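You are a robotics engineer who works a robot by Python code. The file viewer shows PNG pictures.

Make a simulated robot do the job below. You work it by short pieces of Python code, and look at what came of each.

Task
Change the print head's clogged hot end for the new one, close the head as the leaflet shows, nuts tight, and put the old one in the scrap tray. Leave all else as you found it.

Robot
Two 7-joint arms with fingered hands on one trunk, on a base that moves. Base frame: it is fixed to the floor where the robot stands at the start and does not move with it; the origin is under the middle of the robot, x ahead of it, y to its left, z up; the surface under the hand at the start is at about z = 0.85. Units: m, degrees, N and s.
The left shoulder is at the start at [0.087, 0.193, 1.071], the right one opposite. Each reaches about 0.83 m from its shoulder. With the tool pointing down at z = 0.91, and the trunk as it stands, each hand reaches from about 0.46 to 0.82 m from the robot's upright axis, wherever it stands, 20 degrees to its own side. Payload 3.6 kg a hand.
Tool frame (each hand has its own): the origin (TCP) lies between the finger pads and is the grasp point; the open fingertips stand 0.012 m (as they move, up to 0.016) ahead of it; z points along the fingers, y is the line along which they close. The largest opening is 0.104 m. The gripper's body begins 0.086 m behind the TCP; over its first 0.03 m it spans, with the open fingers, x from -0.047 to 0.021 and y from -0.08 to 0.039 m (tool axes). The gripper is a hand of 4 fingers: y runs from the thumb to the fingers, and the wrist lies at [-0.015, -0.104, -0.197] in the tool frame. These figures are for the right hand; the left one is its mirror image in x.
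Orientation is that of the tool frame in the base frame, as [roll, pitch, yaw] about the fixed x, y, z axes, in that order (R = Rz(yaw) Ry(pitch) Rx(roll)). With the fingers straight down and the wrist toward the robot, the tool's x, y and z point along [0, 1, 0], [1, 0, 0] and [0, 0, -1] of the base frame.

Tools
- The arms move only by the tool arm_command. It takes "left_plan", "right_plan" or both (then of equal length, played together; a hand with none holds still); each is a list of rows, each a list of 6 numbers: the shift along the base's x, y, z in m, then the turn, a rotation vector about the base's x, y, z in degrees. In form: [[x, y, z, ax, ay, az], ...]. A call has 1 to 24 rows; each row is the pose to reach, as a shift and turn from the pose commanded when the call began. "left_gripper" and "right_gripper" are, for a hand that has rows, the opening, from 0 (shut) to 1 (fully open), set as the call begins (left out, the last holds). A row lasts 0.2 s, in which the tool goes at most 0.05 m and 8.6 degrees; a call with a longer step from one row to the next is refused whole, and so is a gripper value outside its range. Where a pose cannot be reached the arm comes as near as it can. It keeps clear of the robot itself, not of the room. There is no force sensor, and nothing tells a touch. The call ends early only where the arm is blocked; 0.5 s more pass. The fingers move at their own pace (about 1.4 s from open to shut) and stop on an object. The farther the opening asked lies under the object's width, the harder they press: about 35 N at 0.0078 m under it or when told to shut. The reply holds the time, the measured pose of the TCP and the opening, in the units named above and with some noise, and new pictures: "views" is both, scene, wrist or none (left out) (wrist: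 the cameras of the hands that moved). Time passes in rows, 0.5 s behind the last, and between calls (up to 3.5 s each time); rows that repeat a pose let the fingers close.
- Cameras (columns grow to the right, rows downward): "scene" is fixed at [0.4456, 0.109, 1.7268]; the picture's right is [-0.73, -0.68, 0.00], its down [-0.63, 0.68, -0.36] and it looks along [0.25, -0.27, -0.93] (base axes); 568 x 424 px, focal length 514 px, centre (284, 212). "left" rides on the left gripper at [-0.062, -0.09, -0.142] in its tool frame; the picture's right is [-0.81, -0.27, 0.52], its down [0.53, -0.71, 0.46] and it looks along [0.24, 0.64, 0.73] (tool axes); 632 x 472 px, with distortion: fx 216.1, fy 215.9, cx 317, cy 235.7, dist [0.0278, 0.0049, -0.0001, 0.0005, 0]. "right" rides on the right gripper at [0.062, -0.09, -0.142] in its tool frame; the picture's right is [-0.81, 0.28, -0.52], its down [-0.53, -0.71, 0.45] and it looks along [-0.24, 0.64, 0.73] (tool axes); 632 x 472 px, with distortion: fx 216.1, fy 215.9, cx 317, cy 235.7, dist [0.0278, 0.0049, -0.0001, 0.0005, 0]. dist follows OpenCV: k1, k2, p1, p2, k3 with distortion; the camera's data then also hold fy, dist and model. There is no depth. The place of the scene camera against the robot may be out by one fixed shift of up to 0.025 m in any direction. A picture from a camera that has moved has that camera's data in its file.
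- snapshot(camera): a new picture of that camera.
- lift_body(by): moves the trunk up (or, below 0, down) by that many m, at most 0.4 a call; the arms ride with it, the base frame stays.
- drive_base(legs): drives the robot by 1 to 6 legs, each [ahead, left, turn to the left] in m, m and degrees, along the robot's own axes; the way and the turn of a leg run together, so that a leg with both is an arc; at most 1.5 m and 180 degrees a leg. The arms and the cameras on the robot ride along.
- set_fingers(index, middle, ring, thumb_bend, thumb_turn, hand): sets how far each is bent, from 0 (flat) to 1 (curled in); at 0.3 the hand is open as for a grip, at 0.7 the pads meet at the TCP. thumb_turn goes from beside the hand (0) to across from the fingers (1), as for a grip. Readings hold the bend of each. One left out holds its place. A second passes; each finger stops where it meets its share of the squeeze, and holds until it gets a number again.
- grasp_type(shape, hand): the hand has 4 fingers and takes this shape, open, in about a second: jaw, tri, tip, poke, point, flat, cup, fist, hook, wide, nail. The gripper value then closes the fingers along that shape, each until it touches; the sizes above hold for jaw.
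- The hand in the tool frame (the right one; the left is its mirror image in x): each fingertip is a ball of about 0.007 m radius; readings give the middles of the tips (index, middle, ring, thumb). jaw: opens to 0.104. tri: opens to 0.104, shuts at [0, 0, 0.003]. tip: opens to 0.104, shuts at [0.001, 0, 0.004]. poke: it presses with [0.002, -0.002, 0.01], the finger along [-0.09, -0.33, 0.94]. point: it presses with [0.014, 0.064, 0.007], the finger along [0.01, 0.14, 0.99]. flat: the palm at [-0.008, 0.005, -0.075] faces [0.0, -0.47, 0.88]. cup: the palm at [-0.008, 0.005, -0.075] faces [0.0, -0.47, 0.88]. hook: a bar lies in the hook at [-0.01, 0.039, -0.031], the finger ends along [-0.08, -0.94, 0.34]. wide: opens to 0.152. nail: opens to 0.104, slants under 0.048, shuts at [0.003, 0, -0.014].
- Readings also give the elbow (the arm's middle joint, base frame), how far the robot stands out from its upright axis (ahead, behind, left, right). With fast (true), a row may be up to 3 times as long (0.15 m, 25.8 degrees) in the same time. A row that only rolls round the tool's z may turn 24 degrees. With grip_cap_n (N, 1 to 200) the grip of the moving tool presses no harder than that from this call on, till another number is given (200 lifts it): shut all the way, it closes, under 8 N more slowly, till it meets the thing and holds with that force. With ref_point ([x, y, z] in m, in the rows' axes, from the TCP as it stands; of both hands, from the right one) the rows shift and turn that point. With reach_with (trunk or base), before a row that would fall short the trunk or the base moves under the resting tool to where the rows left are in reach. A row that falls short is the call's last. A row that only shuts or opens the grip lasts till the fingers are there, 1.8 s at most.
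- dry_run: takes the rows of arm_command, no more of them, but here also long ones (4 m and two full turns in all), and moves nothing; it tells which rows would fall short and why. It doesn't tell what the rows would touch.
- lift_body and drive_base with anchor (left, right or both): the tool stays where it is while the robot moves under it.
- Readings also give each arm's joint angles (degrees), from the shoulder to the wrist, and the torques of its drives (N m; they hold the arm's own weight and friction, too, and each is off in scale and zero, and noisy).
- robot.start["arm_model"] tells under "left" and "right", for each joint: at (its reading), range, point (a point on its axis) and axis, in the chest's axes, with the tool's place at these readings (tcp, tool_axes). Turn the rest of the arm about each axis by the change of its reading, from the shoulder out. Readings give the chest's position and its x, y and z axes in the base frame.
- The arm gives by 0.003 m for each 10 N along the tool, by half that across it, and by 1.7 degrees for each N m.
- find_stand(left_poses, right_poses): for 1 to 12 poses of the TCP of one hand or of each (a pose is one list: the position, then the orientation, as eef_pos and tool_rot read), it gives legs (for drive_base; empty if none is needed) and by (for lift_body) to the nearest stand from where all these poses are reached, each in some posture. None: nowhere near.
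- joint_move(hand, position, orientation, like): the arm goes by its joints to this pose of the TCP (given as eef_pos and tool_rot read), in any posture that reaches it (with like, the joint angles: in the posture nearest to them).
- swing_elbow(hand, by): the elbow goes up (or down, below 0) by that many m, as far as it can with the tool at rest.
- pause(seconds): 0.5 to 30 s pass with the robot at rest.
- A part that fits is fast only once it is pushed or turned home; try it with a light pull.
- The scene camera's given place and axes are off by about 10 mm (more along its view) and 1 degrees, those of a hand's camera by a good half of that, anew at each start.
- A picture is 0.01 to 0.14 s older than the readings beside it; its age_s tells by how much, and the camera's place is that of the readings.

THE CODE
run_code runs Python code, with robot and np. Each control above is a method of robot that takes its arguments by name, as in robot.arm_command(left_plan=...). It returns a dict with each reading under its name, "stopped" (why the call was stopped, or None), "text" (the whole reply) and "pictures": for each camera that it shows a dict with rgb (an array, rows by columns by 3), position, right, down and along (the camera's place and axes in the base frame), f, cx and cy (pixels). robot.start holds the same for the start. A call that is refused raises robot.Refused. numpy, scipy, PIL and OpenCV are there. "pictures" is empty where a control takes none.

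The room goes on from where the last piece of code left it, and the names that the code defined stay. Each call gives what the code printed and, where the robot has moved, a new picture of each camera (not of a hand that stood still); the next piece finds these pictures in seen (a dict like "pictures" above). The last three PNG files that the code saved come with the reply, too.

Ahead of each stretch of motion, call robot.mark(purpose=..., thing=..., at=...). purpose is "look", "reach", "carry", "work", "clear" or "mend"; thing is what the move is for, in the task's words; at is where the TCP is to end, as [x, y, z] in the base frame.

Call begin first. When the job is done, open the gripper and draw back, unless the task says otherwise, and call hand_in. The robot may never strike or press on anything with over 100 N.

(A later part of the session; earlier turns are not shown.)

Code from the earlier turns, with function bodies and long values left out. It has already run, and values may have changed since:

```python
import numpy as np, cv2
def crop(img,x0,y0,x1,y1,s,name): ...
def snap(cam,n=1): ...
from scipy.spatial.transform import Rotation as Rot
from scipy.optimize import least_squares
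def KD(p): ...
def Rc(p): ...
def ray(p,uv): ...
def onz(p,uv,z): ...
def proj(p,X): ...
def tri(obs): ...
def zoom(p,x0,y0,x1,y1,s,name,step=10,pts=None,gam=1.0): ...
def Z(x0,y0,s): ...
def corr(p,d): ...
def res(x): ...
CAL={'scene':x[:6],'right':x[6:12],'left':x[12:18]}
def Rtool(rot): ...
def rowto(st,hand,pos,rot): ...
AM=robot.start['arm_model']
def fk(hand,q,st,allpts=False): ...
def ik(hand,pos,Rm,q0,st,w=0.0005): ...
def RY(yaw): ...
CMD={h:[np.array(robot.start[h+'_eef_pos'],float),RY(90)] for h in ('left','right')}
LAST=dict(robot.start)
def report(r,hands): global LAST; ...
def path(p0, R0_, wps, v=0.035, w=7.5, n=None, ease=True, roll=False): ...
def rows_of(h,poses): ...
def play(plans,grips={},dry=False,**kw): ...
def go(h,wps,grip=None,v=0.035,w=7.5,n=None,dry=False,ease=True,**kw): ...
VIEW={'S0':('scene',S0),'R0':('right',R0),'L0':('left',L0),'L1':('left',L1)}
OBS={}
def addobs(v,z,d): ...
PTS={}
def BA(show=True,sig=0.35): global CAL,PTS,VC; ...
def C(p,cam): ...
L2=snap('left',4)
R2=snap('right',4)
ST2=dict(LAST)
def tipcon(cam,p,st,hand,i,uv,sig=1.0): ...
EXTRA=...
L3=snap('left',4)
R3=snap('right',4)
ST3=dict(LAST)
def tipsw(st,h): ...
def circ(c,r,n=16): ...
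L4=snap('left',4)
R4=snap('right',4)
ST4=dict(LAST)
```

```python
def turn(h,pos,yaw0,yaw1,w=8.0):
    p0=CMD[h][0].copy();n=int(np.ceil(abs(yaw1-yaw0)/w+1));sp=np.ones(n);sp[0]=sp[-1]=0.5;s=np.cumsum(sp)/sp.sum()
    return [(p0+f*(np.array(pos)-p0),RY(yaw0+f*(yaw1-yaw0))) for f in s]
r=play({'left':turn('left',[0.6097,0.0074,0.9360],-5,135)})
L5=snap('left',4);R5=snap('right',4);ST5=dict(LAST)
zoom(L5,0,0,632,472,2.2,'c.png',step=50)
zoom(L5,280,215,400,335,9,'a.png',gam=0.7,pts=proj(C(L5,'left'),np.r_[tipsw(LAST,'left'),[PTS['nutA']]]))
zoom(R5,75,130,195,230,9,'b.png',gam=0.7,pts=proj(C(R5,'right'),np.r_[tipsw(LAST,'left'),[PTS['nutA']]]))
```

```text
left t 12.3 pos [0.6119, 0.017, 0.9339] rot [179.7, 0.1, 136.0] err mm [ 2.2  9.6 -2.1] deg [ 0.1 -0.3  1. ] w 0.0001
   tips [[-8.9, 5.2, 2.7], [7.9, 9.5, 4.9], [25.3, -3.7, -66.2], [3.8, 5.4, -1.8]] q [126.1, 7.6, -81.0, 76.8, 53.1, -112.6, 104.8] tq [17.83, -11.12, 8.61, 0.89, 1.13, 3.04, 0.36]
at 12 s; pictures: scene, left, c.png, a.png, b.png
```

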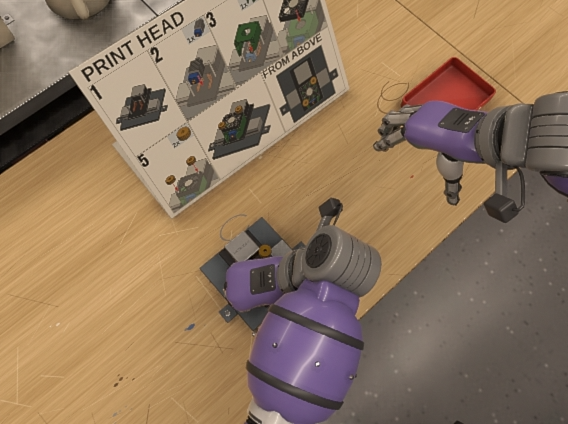

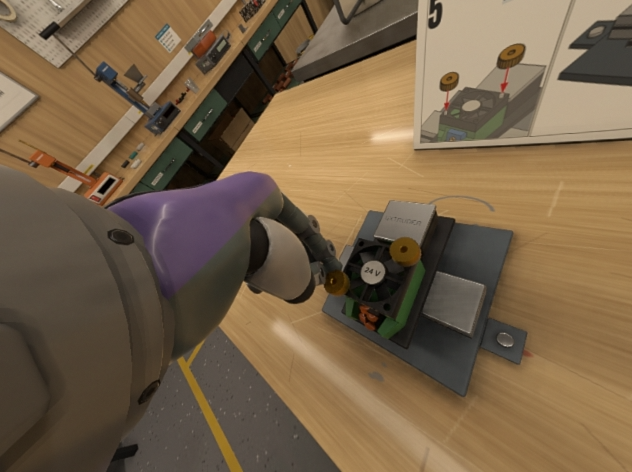

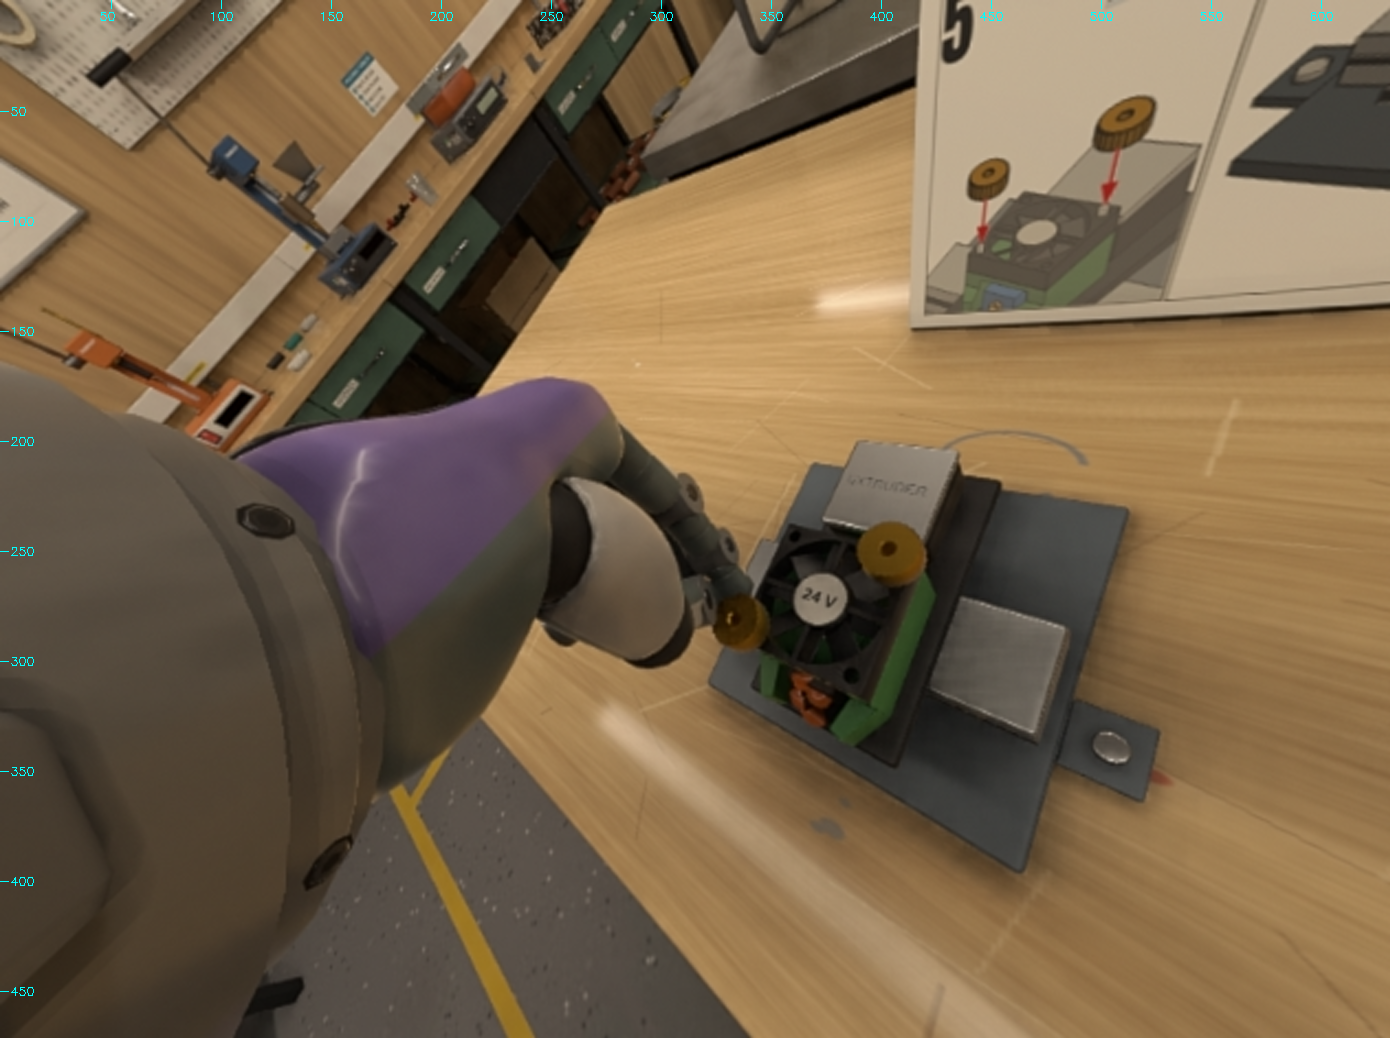

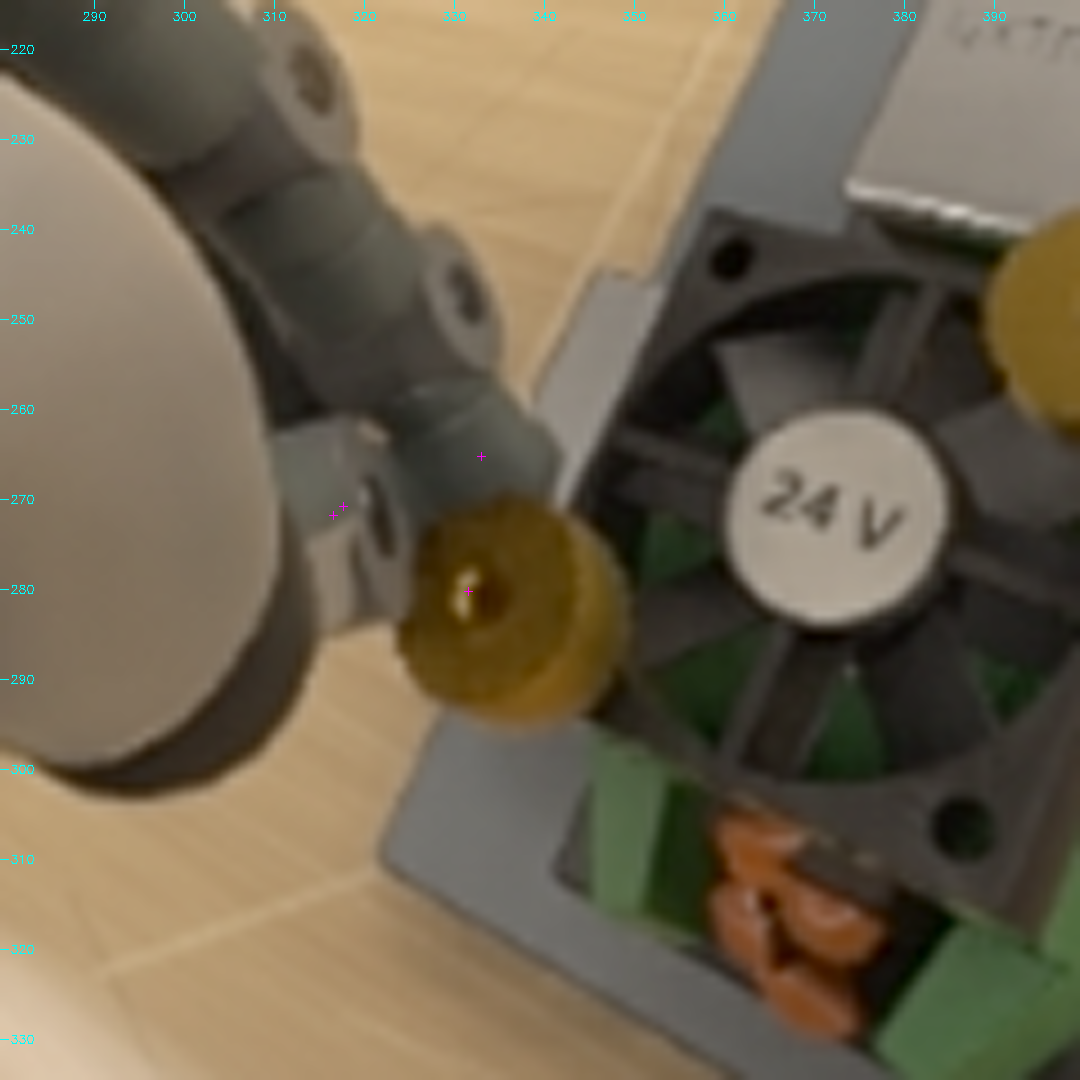

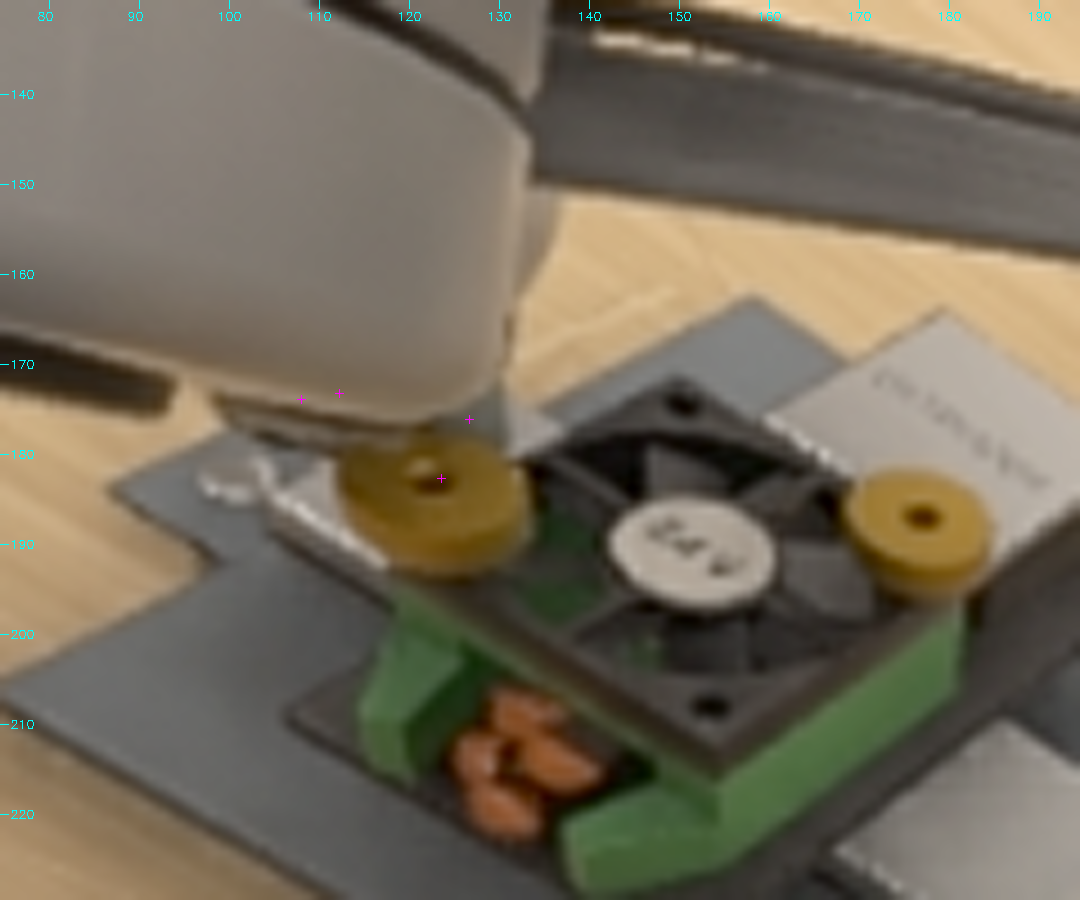

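```python
def jac(hand,q,st):
    m=AM[hand];R=np.eye(3);t=np.zeros(3);ax=[];pts=[]
    for i in range(7):
        a=np.array(m['axis'][i]);a=a/np.linalg.norm(a);p=np.array(m['point'][i])
        pts.append(R@p+t);ax.append(R@a)
        Ri=Rot.from_rotvec(a*np.radians(q[i]-m['at'][i])).as_matrix()
        t=t+R@(p-Ri@p);R=R@Ri
    Cc=np.array(st['chest axes']).T;P=R@np.array(m['tcp'])+t
    return np.array([np.r_[Cc@np.cross(a,P-p),Cc@a] for a,p in zip(ax,pts)]).T
robot.mark(purpose='mend',thing='near nut',at=[0.613,0.022,0.957])
r=play({'left':[(np.array([0.6125,0.018,0.936]),RY(135)),(np.array([0.6135,0.023,0.938]),RY(135)),(np.array([0.6135,0.023,0.948]),RY(135)),(np.array([0.6135,0.021,0.957]),RY(135))]})
L6=snap('left',4);R6=snap('right',4);ST6=dict(LAST)
J=jac('left',ST5['left_joint angles'],ST5)
print('wrench on world',np.linalg.lstsq(J.T,np.array(ST5['left_joint torques'])-ST6['left_joint torques'],rcond=None)[0])
J=jac('left',ST4['left_joint angles'],ST4)
print('wrench at grip',np.linalg.lstsq(J.T,np.array(ST4['left_joint torques'])-ST3['left_joint torques'],rcond=None)[0])
print(ST5['chest position'],ST6['chest position'],ST5['chest axes'],ST6['chest axes'],ST5['left_bend'],ST4['left_bend'])
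zoom(L6,310,190,530,400,5,'a.png',gam=0.7)
zoom(R6,75,130,195,230,9,'b.png',gam=0.7,pts=proj(C(R6,'right'),[PTS['nutA'],PTS['nutB']]))
zoom(L6,410,0,632,170,6,'c.png')
```

```text
left t 13.6 pos [0.6134, 0.0209, 0.954] rot [-179.9, 0.0, 135.1] err mm [-0.1 -0.1 -3. ] deg [-0.1  0.1  0.1] w 0.0001
   tips [[-9.0, -4.6, 0.0], [8.7, 8.1, 6.0], [25.3, -3.7, -66.2], [1.5, 4.3, -1.9]] q [131.0, 9.0, -85.8, 76.7, 59.8, -109.2, 105.1] tq [17.4, -0.33, 6.01, -2.94, -0.62, -0.22, 0.15]
wrench on world [  0.88241205 -21.84656625   1.45878169   0.84672818   0.52031557
   0.43023253]
wrench at grip [-4.27727062  0.81667864 -0.23323596 -0.50140025 -1.02361219  0.47898616]
[0.0705, 0.0025, 1.0804] [0.069, 0.0011, 1.0867] [[0.8259, -0.0008, -0.5639], [-0.0001, 1.0, -0.0017], [0.5639, 0.0015, 0.8259]] [[0.8291, 0.0, -0.5592], [0.0, 1.0, 0.0], [0.5592, 0.0, 0.8291]] [0.71, 0.68, 1.0, 0.76, 1.0] [0.66, 0.67, 0.96, 0.64, 1.0]
at 14 s; pictures: scene, left, a.png, b.png, c.png
```

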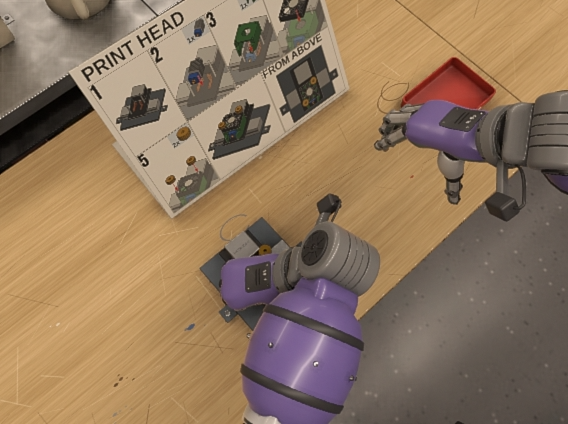

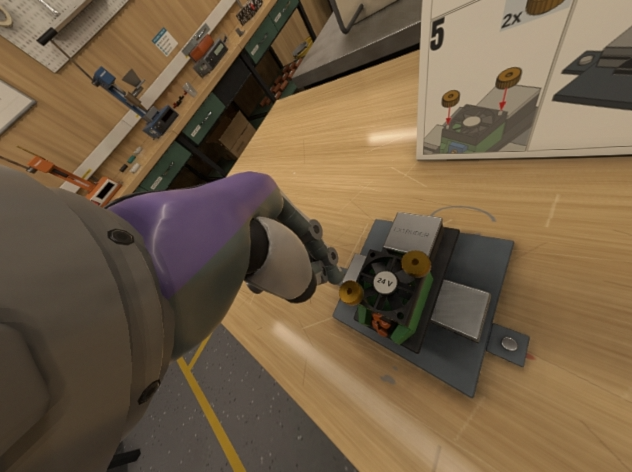

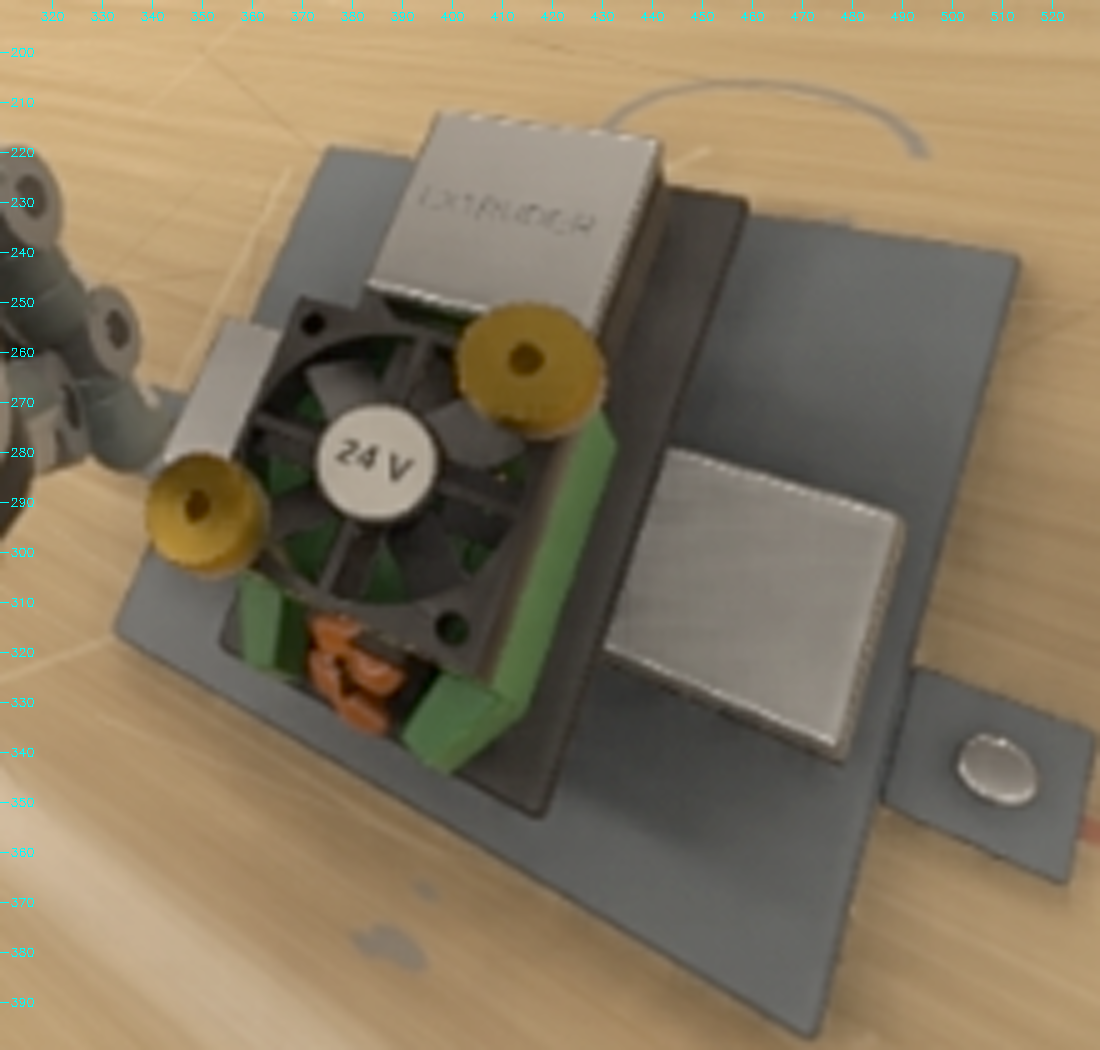

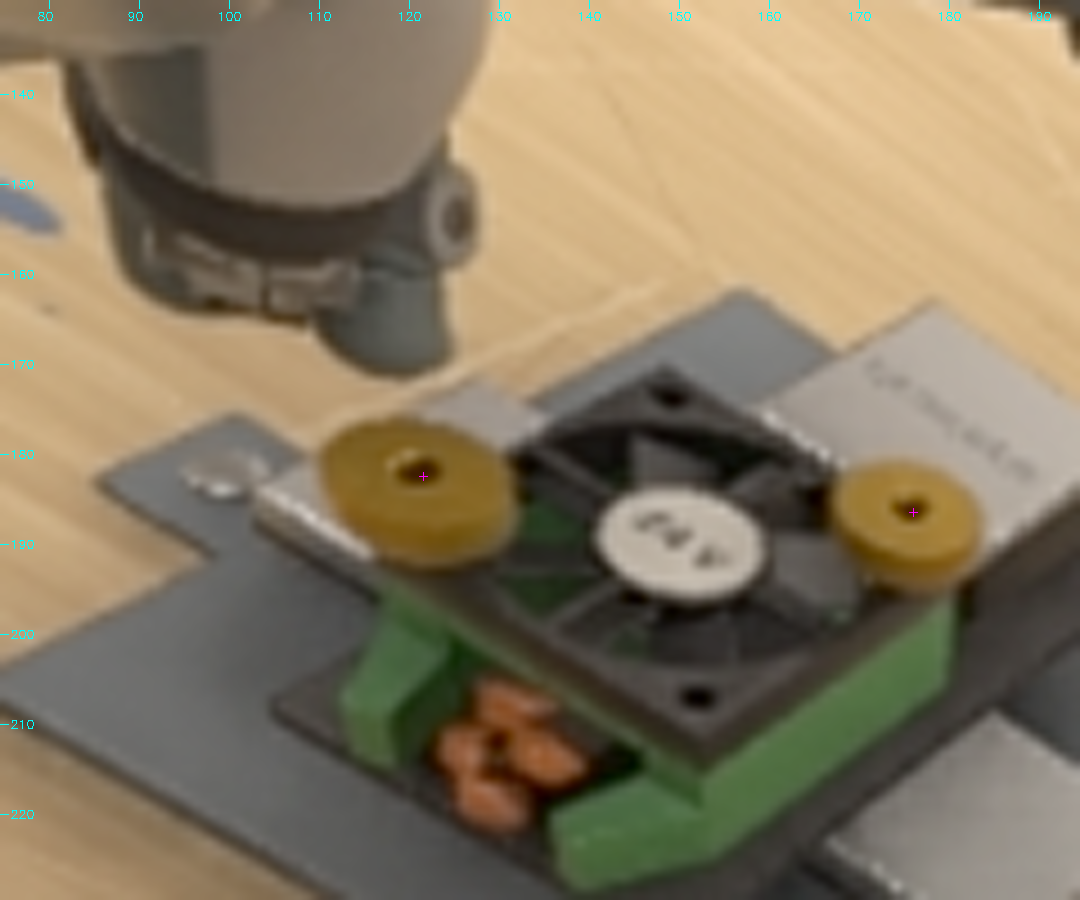

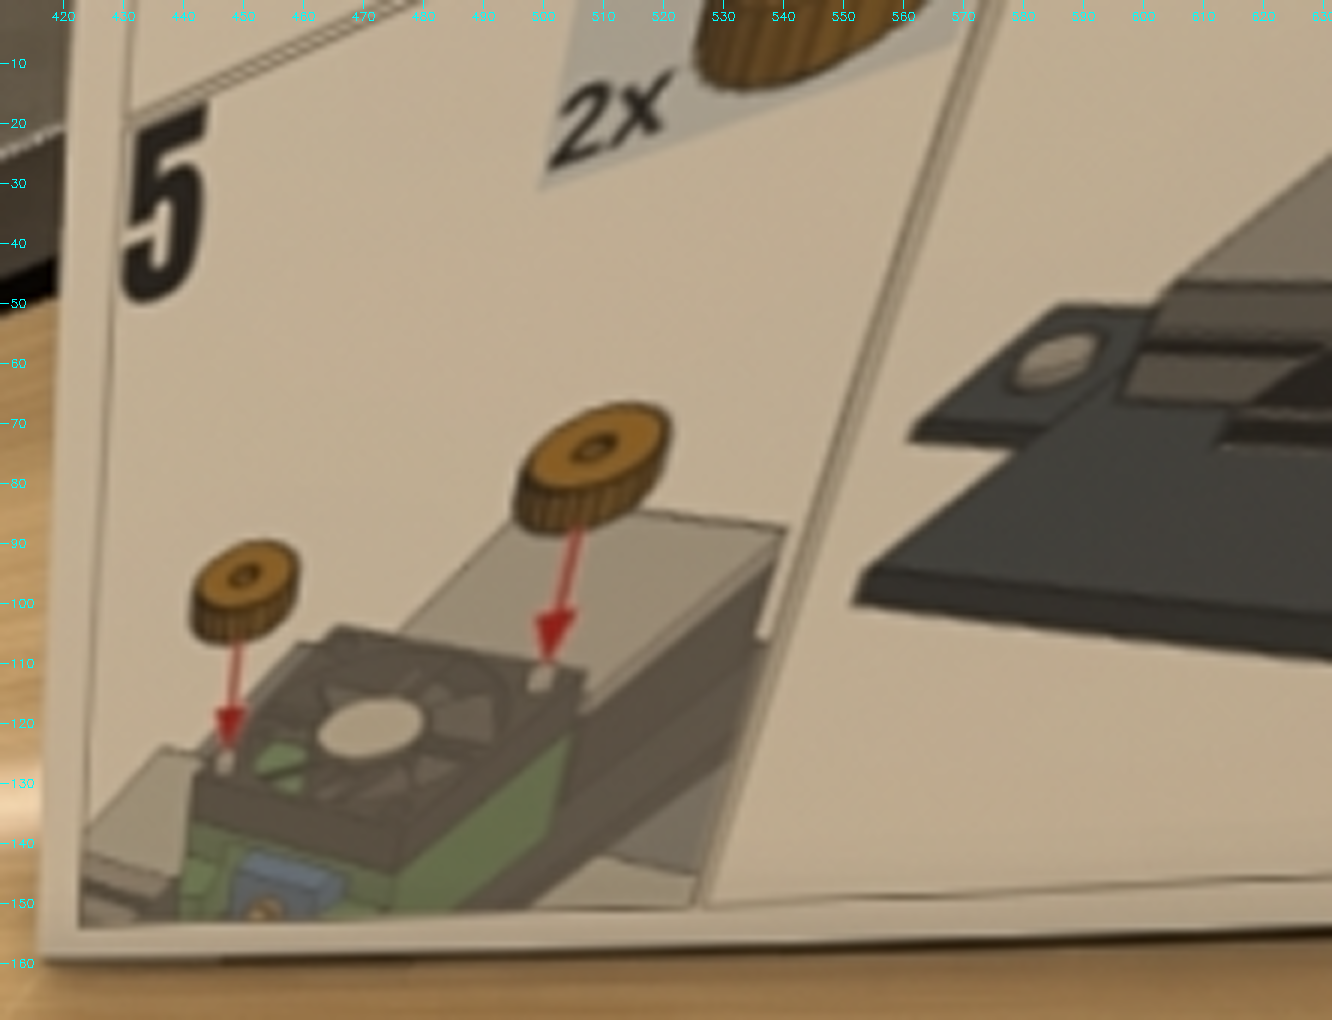

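```python
VIEW['L6']=('left',L6)
addobs('L6',Z(310,190,5),dict(nutB=(526,358),hub=(377,462),hole_fl=(314,323),hole_nr=(452,628),plate_nl=(112,630),plate_nr=(814,1034),plate_fr=(1020,256),plate_fl=(328,147),ext_fl=(437,111),ext_fr=(660,140),car_nl=(220,643),car_nr=(541,812),blkR_nr=(843,743),blkR_fr=(901,513),screwR=(997,768)))
BA(show=['nutA','nutB','hub','hole_fl','hole_nr','plate_nl'])
def CV(v): c,p=VIEW[v]; return corr(corr(p,CAL[c]),VC[v])
def height_on_axis(p,uv,xy):
    f=lambda z: proj(p,[xy[0],xy[1],z[0]])[0]-uv
    s=least_squares(f,[0.93],x_scale=1e-3);return s.x[0],s.fun
print('nutA now',height_on_axis(CV('L6'),Z(310,190,5)(197,503),PTS['nutA']))
def RT(yaw,tilt=-7): return RY(yaw)*Rot.from_euler('x',tilt,degrees=True)
for nut in ('nutA','nutB'):
    r=play({'left':[(PTS[nut],RT(a)) for a in [120,90,60,30,10,0,-10,-20,0,40,80,120,130,140,150,160]]},dry=True)
zoom(L6,335,275,370,310,24,'a.png',gam=0.7)
zoom(L6,398,245,436,283,24,'b.png',gam=0.7)
```

```text
[[-16.32   1.73  33.05  -0.13  -0.25  -0.69]
 [ -0.2    0.09  -6.49  -0.26  -0.06   0.18]
 [ -7.65   1.35   0.13  -0.14  -0.21   0.16]] cost 53.4 n 276
sd [[3.53, 3.67, 3.17, 0.25, 0.24, 0.22], [1.59, 1.76, 1.63, 0.22, 0.21, 0.22], [0.69, 0.71, 1.05, 0.14, 0.11, 0.15]]
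S0 rms 0.18 [-0.01  0.    0.01 -0.   -0.   -0.  ] []
R0 rms 0.23 [ 0.03 -0.02 -0.01 -0.    0.01  0.01] []
L0 rms 0.23 [ 0.06 -0.12  0.01  0.03 -0.    0.01] []
L1 rms 0.2 [-0.03  0.24 -0.23 -0.02  0.02  0.01] []
L2 rms 0.28 [-0.06 -0.29  0.14  0.02 -0.05 -0.09] []
L3 rms 0.3 [-0.08  0.39  0.08 -0.07 -0.01  0.02] []
L6 rms 0.2 [-0.06  0.1  -0.03 -0.01  0.02  0.04] []
hole_fl [0.6499 0.0046 0.9213] [0.5 0.4 1.3]
hole_nr [ 0.6066 -0.032   0.9215] [0.4 0.4 1.2]
hub [ 0.6282 -0.0137  0.921 ] [0.4 0.4 1.2]
nutA [0.6101 0.0079 0.9342] [0.3 0.3 1.2]
nutB [ 0.6466 -0.0352  0.9339] [0.5 0.4 1.3]
plate_nl [0.5846 0.0595 0.8548] [0.4 0.3 1.4]
nutA now (np.float64(0.934290338178801), array([-0.14663496,  0.22564085]))
every row is in reach
left hand would fall short: row 8, 9, 16 (row 8: the arm is stretched; short by 0.001 m and 12.0 degrees; no clear posture reaches the last pose from here; it does with the base 0.1 m ahead and 0.0 to the left; it does with the tool turned by [-5.0, -14.0, -2.0] degrees about the base axes; with reach_with the robot looks for a place from which the rows are in reach)
at 14 s; pictures: scene, a.png, b.png
```

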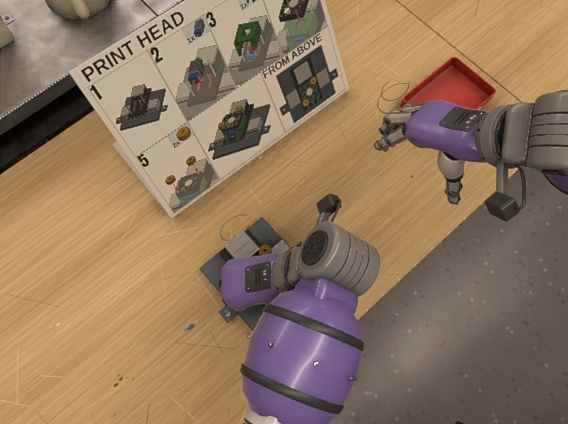

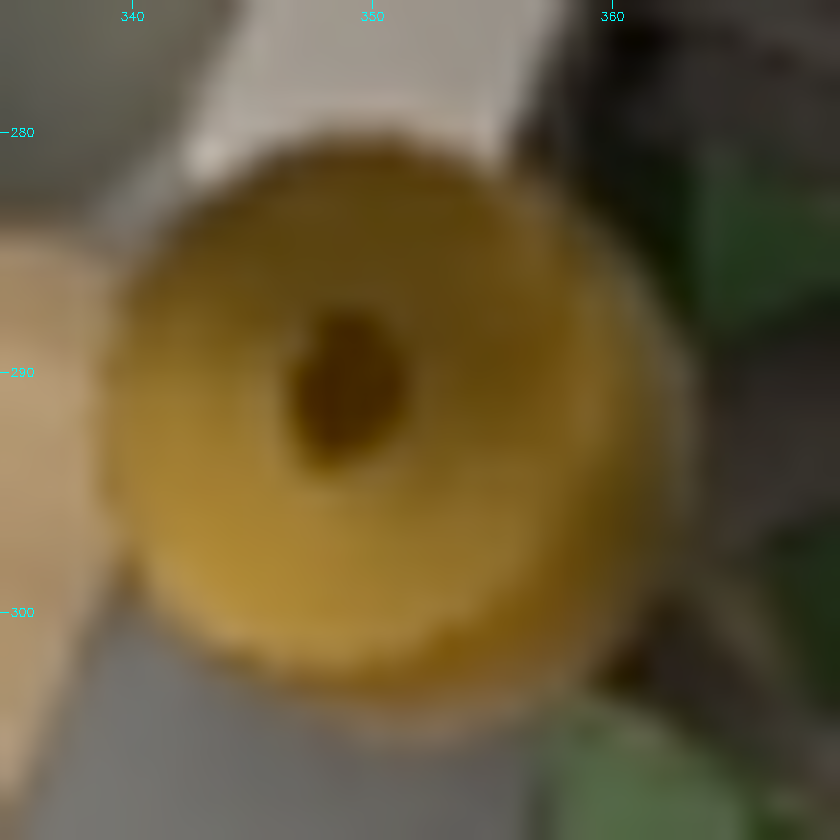

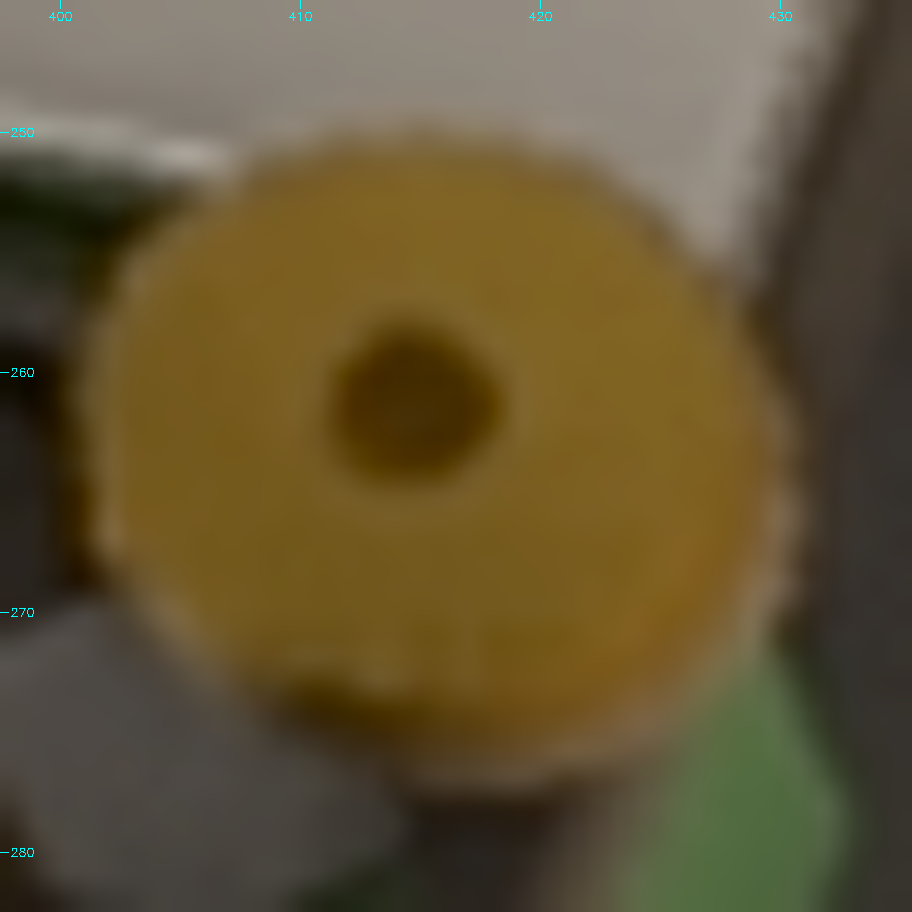

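```python
TILT=-4
def RT(yaw,tilt=None): return RY(yaw)*Rot.from_euler('x',TILT if tilt is None else tilt,degrees=True)
robot.mark(purpose='mend',thing='near nut',at=[0.610,0.008,0.933])
A=np.array([0.6101,0.0079])
r=go('left',[([A[0],A[1],0.957],RT(70)),([A[0],A[1],0.953],RT(10)),([A[0],A[1],0.9342],RT(-5))],grip=0.30,w=8.2,v=0.01)
L7=snap('left',4);ST7=dict(LAST)
zoom(L7,280,215,400,335,9,'a.png',gam=0.7,pts=proj(C(L7,'left'),np.r_[tipsw(LAST,'left'),[PTS['nutA']]]))
print(np.round(tipsw(LAST,'left'),4),LAST['chest position'])
```

```text
left t 18.0 pos [0.6101, 0.006, 0.9331] rot [175.6, 0.1, -5.1] err mm [ 0.  -1.9 -1.1] deg [-0.4  0.1 -0.1] w 0.0308
   tips [[-9.3, 21.5, 5.4], [8.5, 22.5, 3.7], [24.7, -7.5, -55.6], [-0.2, -24.6, 3.4]] q [119.3, 18.6, -69.5, 56.8, 110.9, -81.1, -58.0] tq [18.32, -0.28, 4.91, -1.15, 0.45, 0.38, 0.29]
[[ 0.5989 -0.0149  0.9294]
 [ 0.6165 -0.0174  0.9311]
 [ 0.6358  0.0155  0.9879]
 [ 0.612   0.0302  0.9278]] [0.0684, 0.0005, 1.0878]
at 18 s; pictures: scene, left, a.png
```

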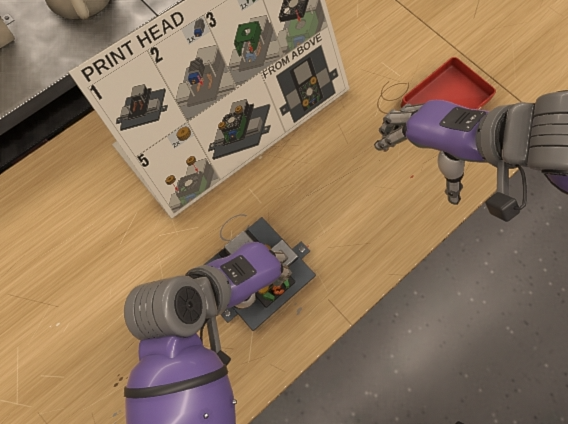

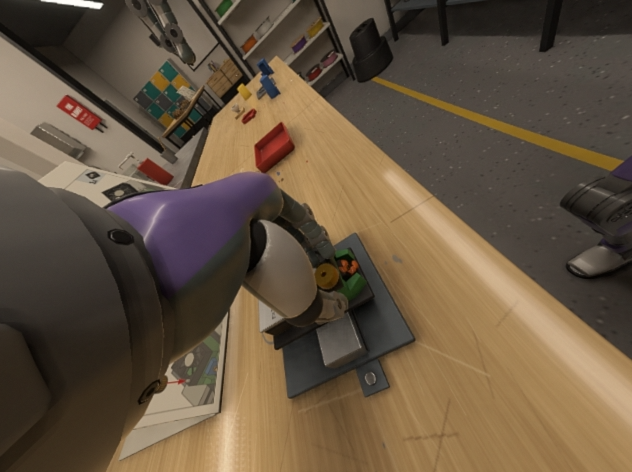

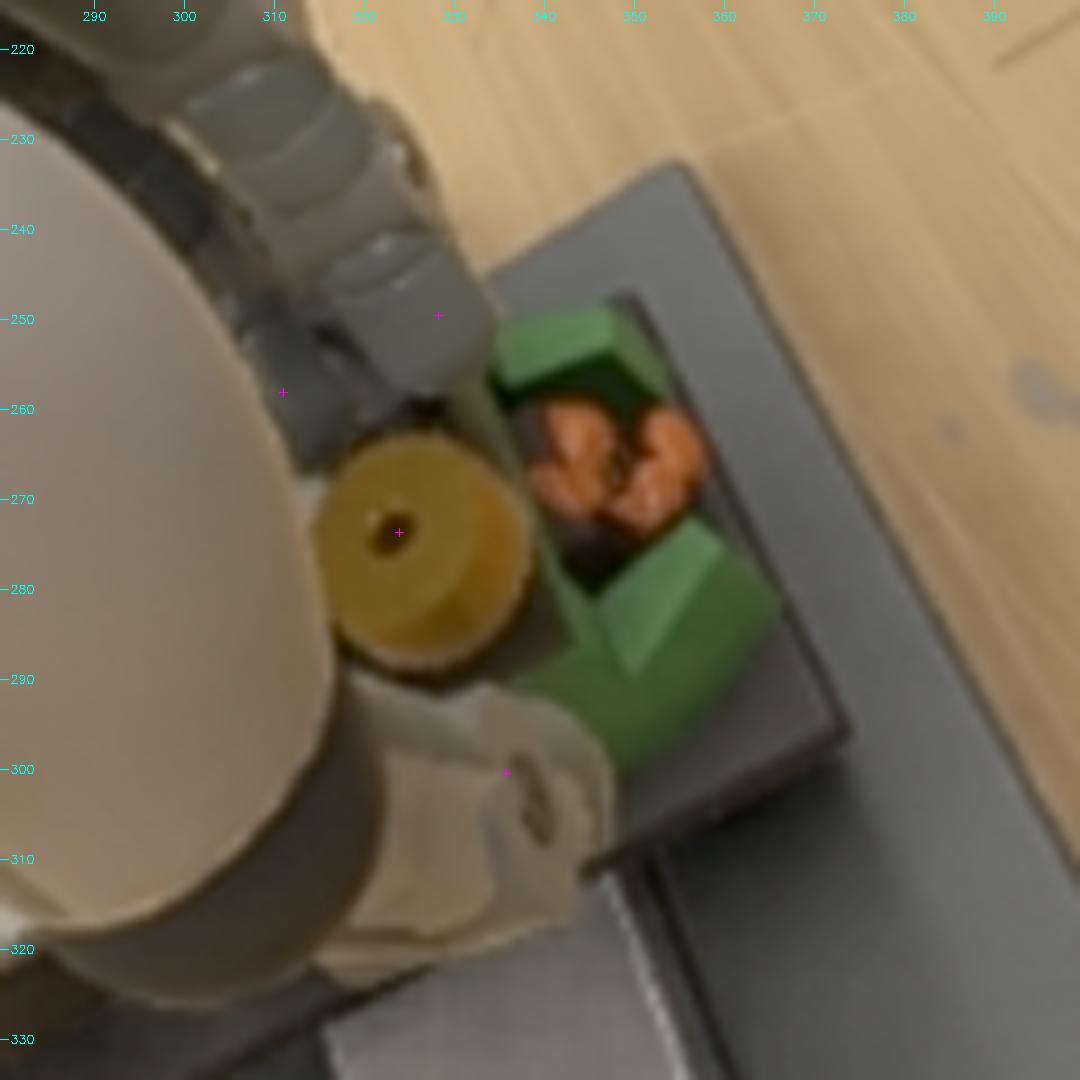

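```python
def turn(h,pos,yaw0,yaw1,w=8.0,tilt=None):
    p0=CMD[h][0].copy();n=int(np.ceil(abs(yaw1-yaw0)/w+1));sp=np.ones(n);sp[0]=sp[-1]=0.5;s=np.cumsum(sp)/sp.sum()
    return [(p0+f*(np.array(pos)-p0),RT(yaw0+f*(yaw1-yaw0),tilt)) for f in s]
def wrench(a,b,h='left'):
    J=jac(h,a[h+'_joint angles'],a)
    return np.round(np.linalg.lstsq(J.T,np.array(a[h+'_joint torques'])-b[h+'_joint torques'],rcond=None)[0],2)
robot.mark(purpose='work',thing='near nut',at=[0.610,0.008,0.933])
r=play({'left':[(np.array([0.6101,0.0088,0.9342]),RT(-5))]*4},{'left':0.11},grip_cap_n=16)
L8=snap('left',2);ST8=dict(LAST)
r=play({'left':turn('left',[0.6101,0.0084,0.9342],-5,19)})
L9=snap('left',2);ST9=dict(LAST)
print(wrench(ST8,ST7),wrench(ST9,ST7))
zoom(L8,280,215,400,335,7,'a.png',gam=0.7,pts=proj(C(L8,'left'),np.r_[tipsw(ST8,'left'),[PTS['nutA']]]))
zoom(L9,280,215,400,335,7,'b.png',gam=0.7,pts=proj(C(L9,'left'),np.r_[tipsw(ST9,'left'),[PTS['nutA']]]))
```

```text
left t 19.8 pos [0.6098, 0.0088, 0.9327] rot [175.8, 0.0, -5.0] err mm [-0.3  0.  -1.5] deg [-0.2  0.  -0. ] w 0.0153
   tips [[-8.8, 13.9, 4.4], [7.7, 14.7, 3.8], [24.8, -4.8, -64.6], [-1.2, -12.0, 1.7]] q [119.4, 18.6, -69.6, 56.7, 110.6, -81.2, -57.9] tq [18.8, -0.19, 5.07, -2.0, 0.33, 0.44, 0.14]
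left t 21.1 pos [0.609, 0.0074, 0.9332] rot [175.8, -0.1, 19.0] err mm [-1.1 -1.  -1. ] deg [-0.2 -0.2 -0. ] w 0.0135
   tips [[-8.4, 13.1, 3.6], [9.2, 12.9, 3.2], [25.2, -4.5, -65.8], [-0.3, -9.9, 0.6]] q [120.7, 28.1, -75.0, 77.2, 100.5, -64.4, -25.0] tq [17.66, 1.14, 6.51, -2.9, -0.28, 0.74, 0.19]
[ 7.95 -0.74  1.2   0.32  1.29 -0.99] [ 6.62  2.18 -0.83 -1.18  0.6  -0.77]
at 21 s; pictures: scene, left, a.png, b.png
```

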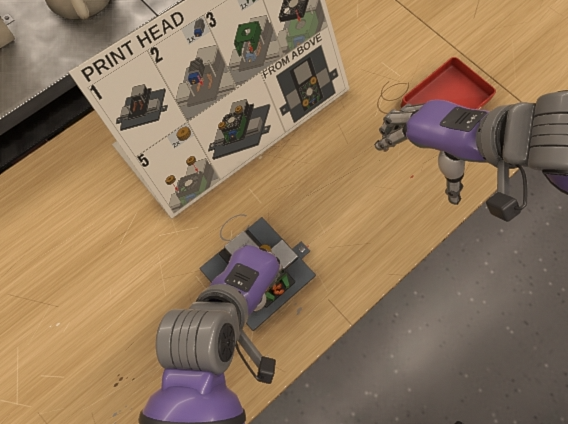

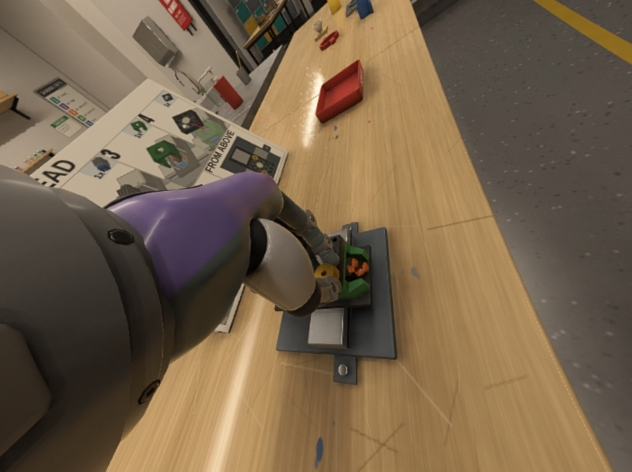

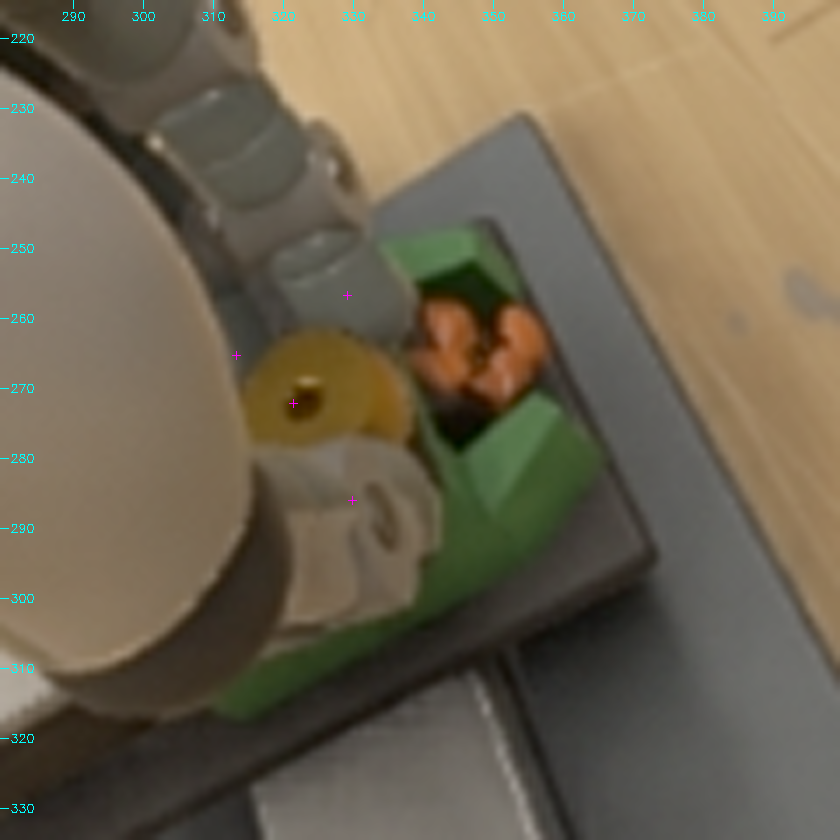

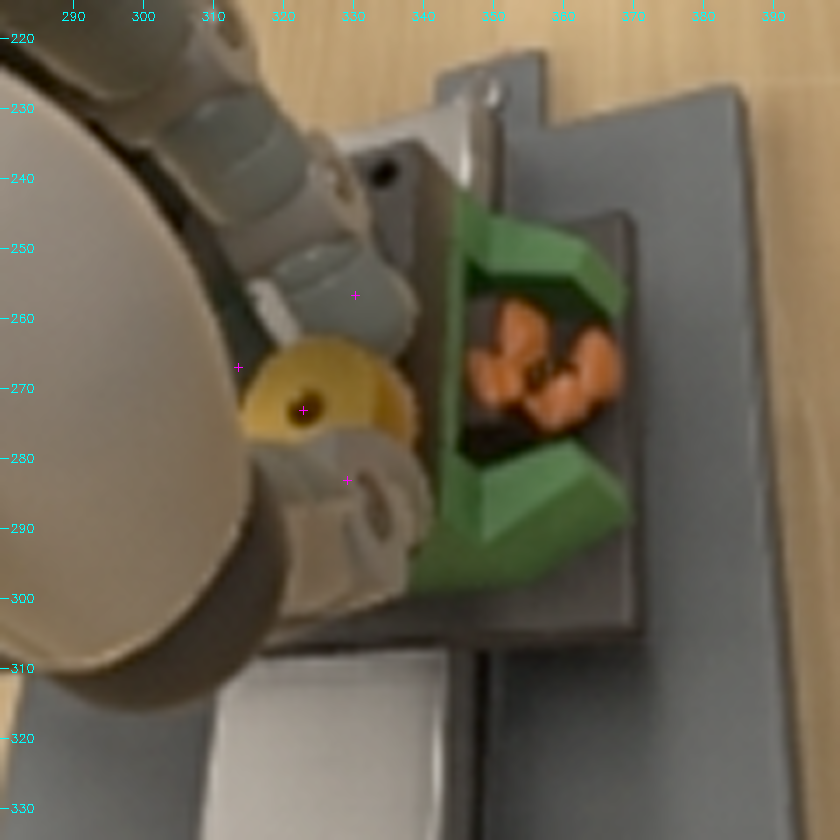

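```python
R9=snap('right',6)
zoom(R9,85,140,185,220,12,'a.png',gam=0.7,pts=proj(C(R9,'right'),np.r_[tipsw(ST9,'left'),[PTS['nutA']]]))
zoom(L9,300,235,350,305,16,'b.png',gam=0.7,pts=proj(C(L9,'left'),np.r_[tipsw(ST9,'left'),[PTS['nutA']],circ(PTS['nutA'],0.01),circ(PTS['nutA']-[0,0,0.008],0.01)]))
zoom(L6,300,215,370,310,12,'c.png',gam=0.7,pts=proj(C(L6,'left'),np.r_[tipsw(ST6,'left'),[PTS['nutA']],circ(PTS['nutA'],0.01),circ(PTS['nutA']-[0,0,0.008],0.01)]))
print(ST8['left_bend'],ST9['left_bend'],ST7['left_bend'])
```

```text
[0.65, 0.65, 1.0, 0.64, 1.0] [0.65, 0.66, 1.0, 0.65, 1.0] [0.58, 0.58, 0.95, 0.58, 1.0]
at 21 s; pictures: a.png, b.png, c.png
```

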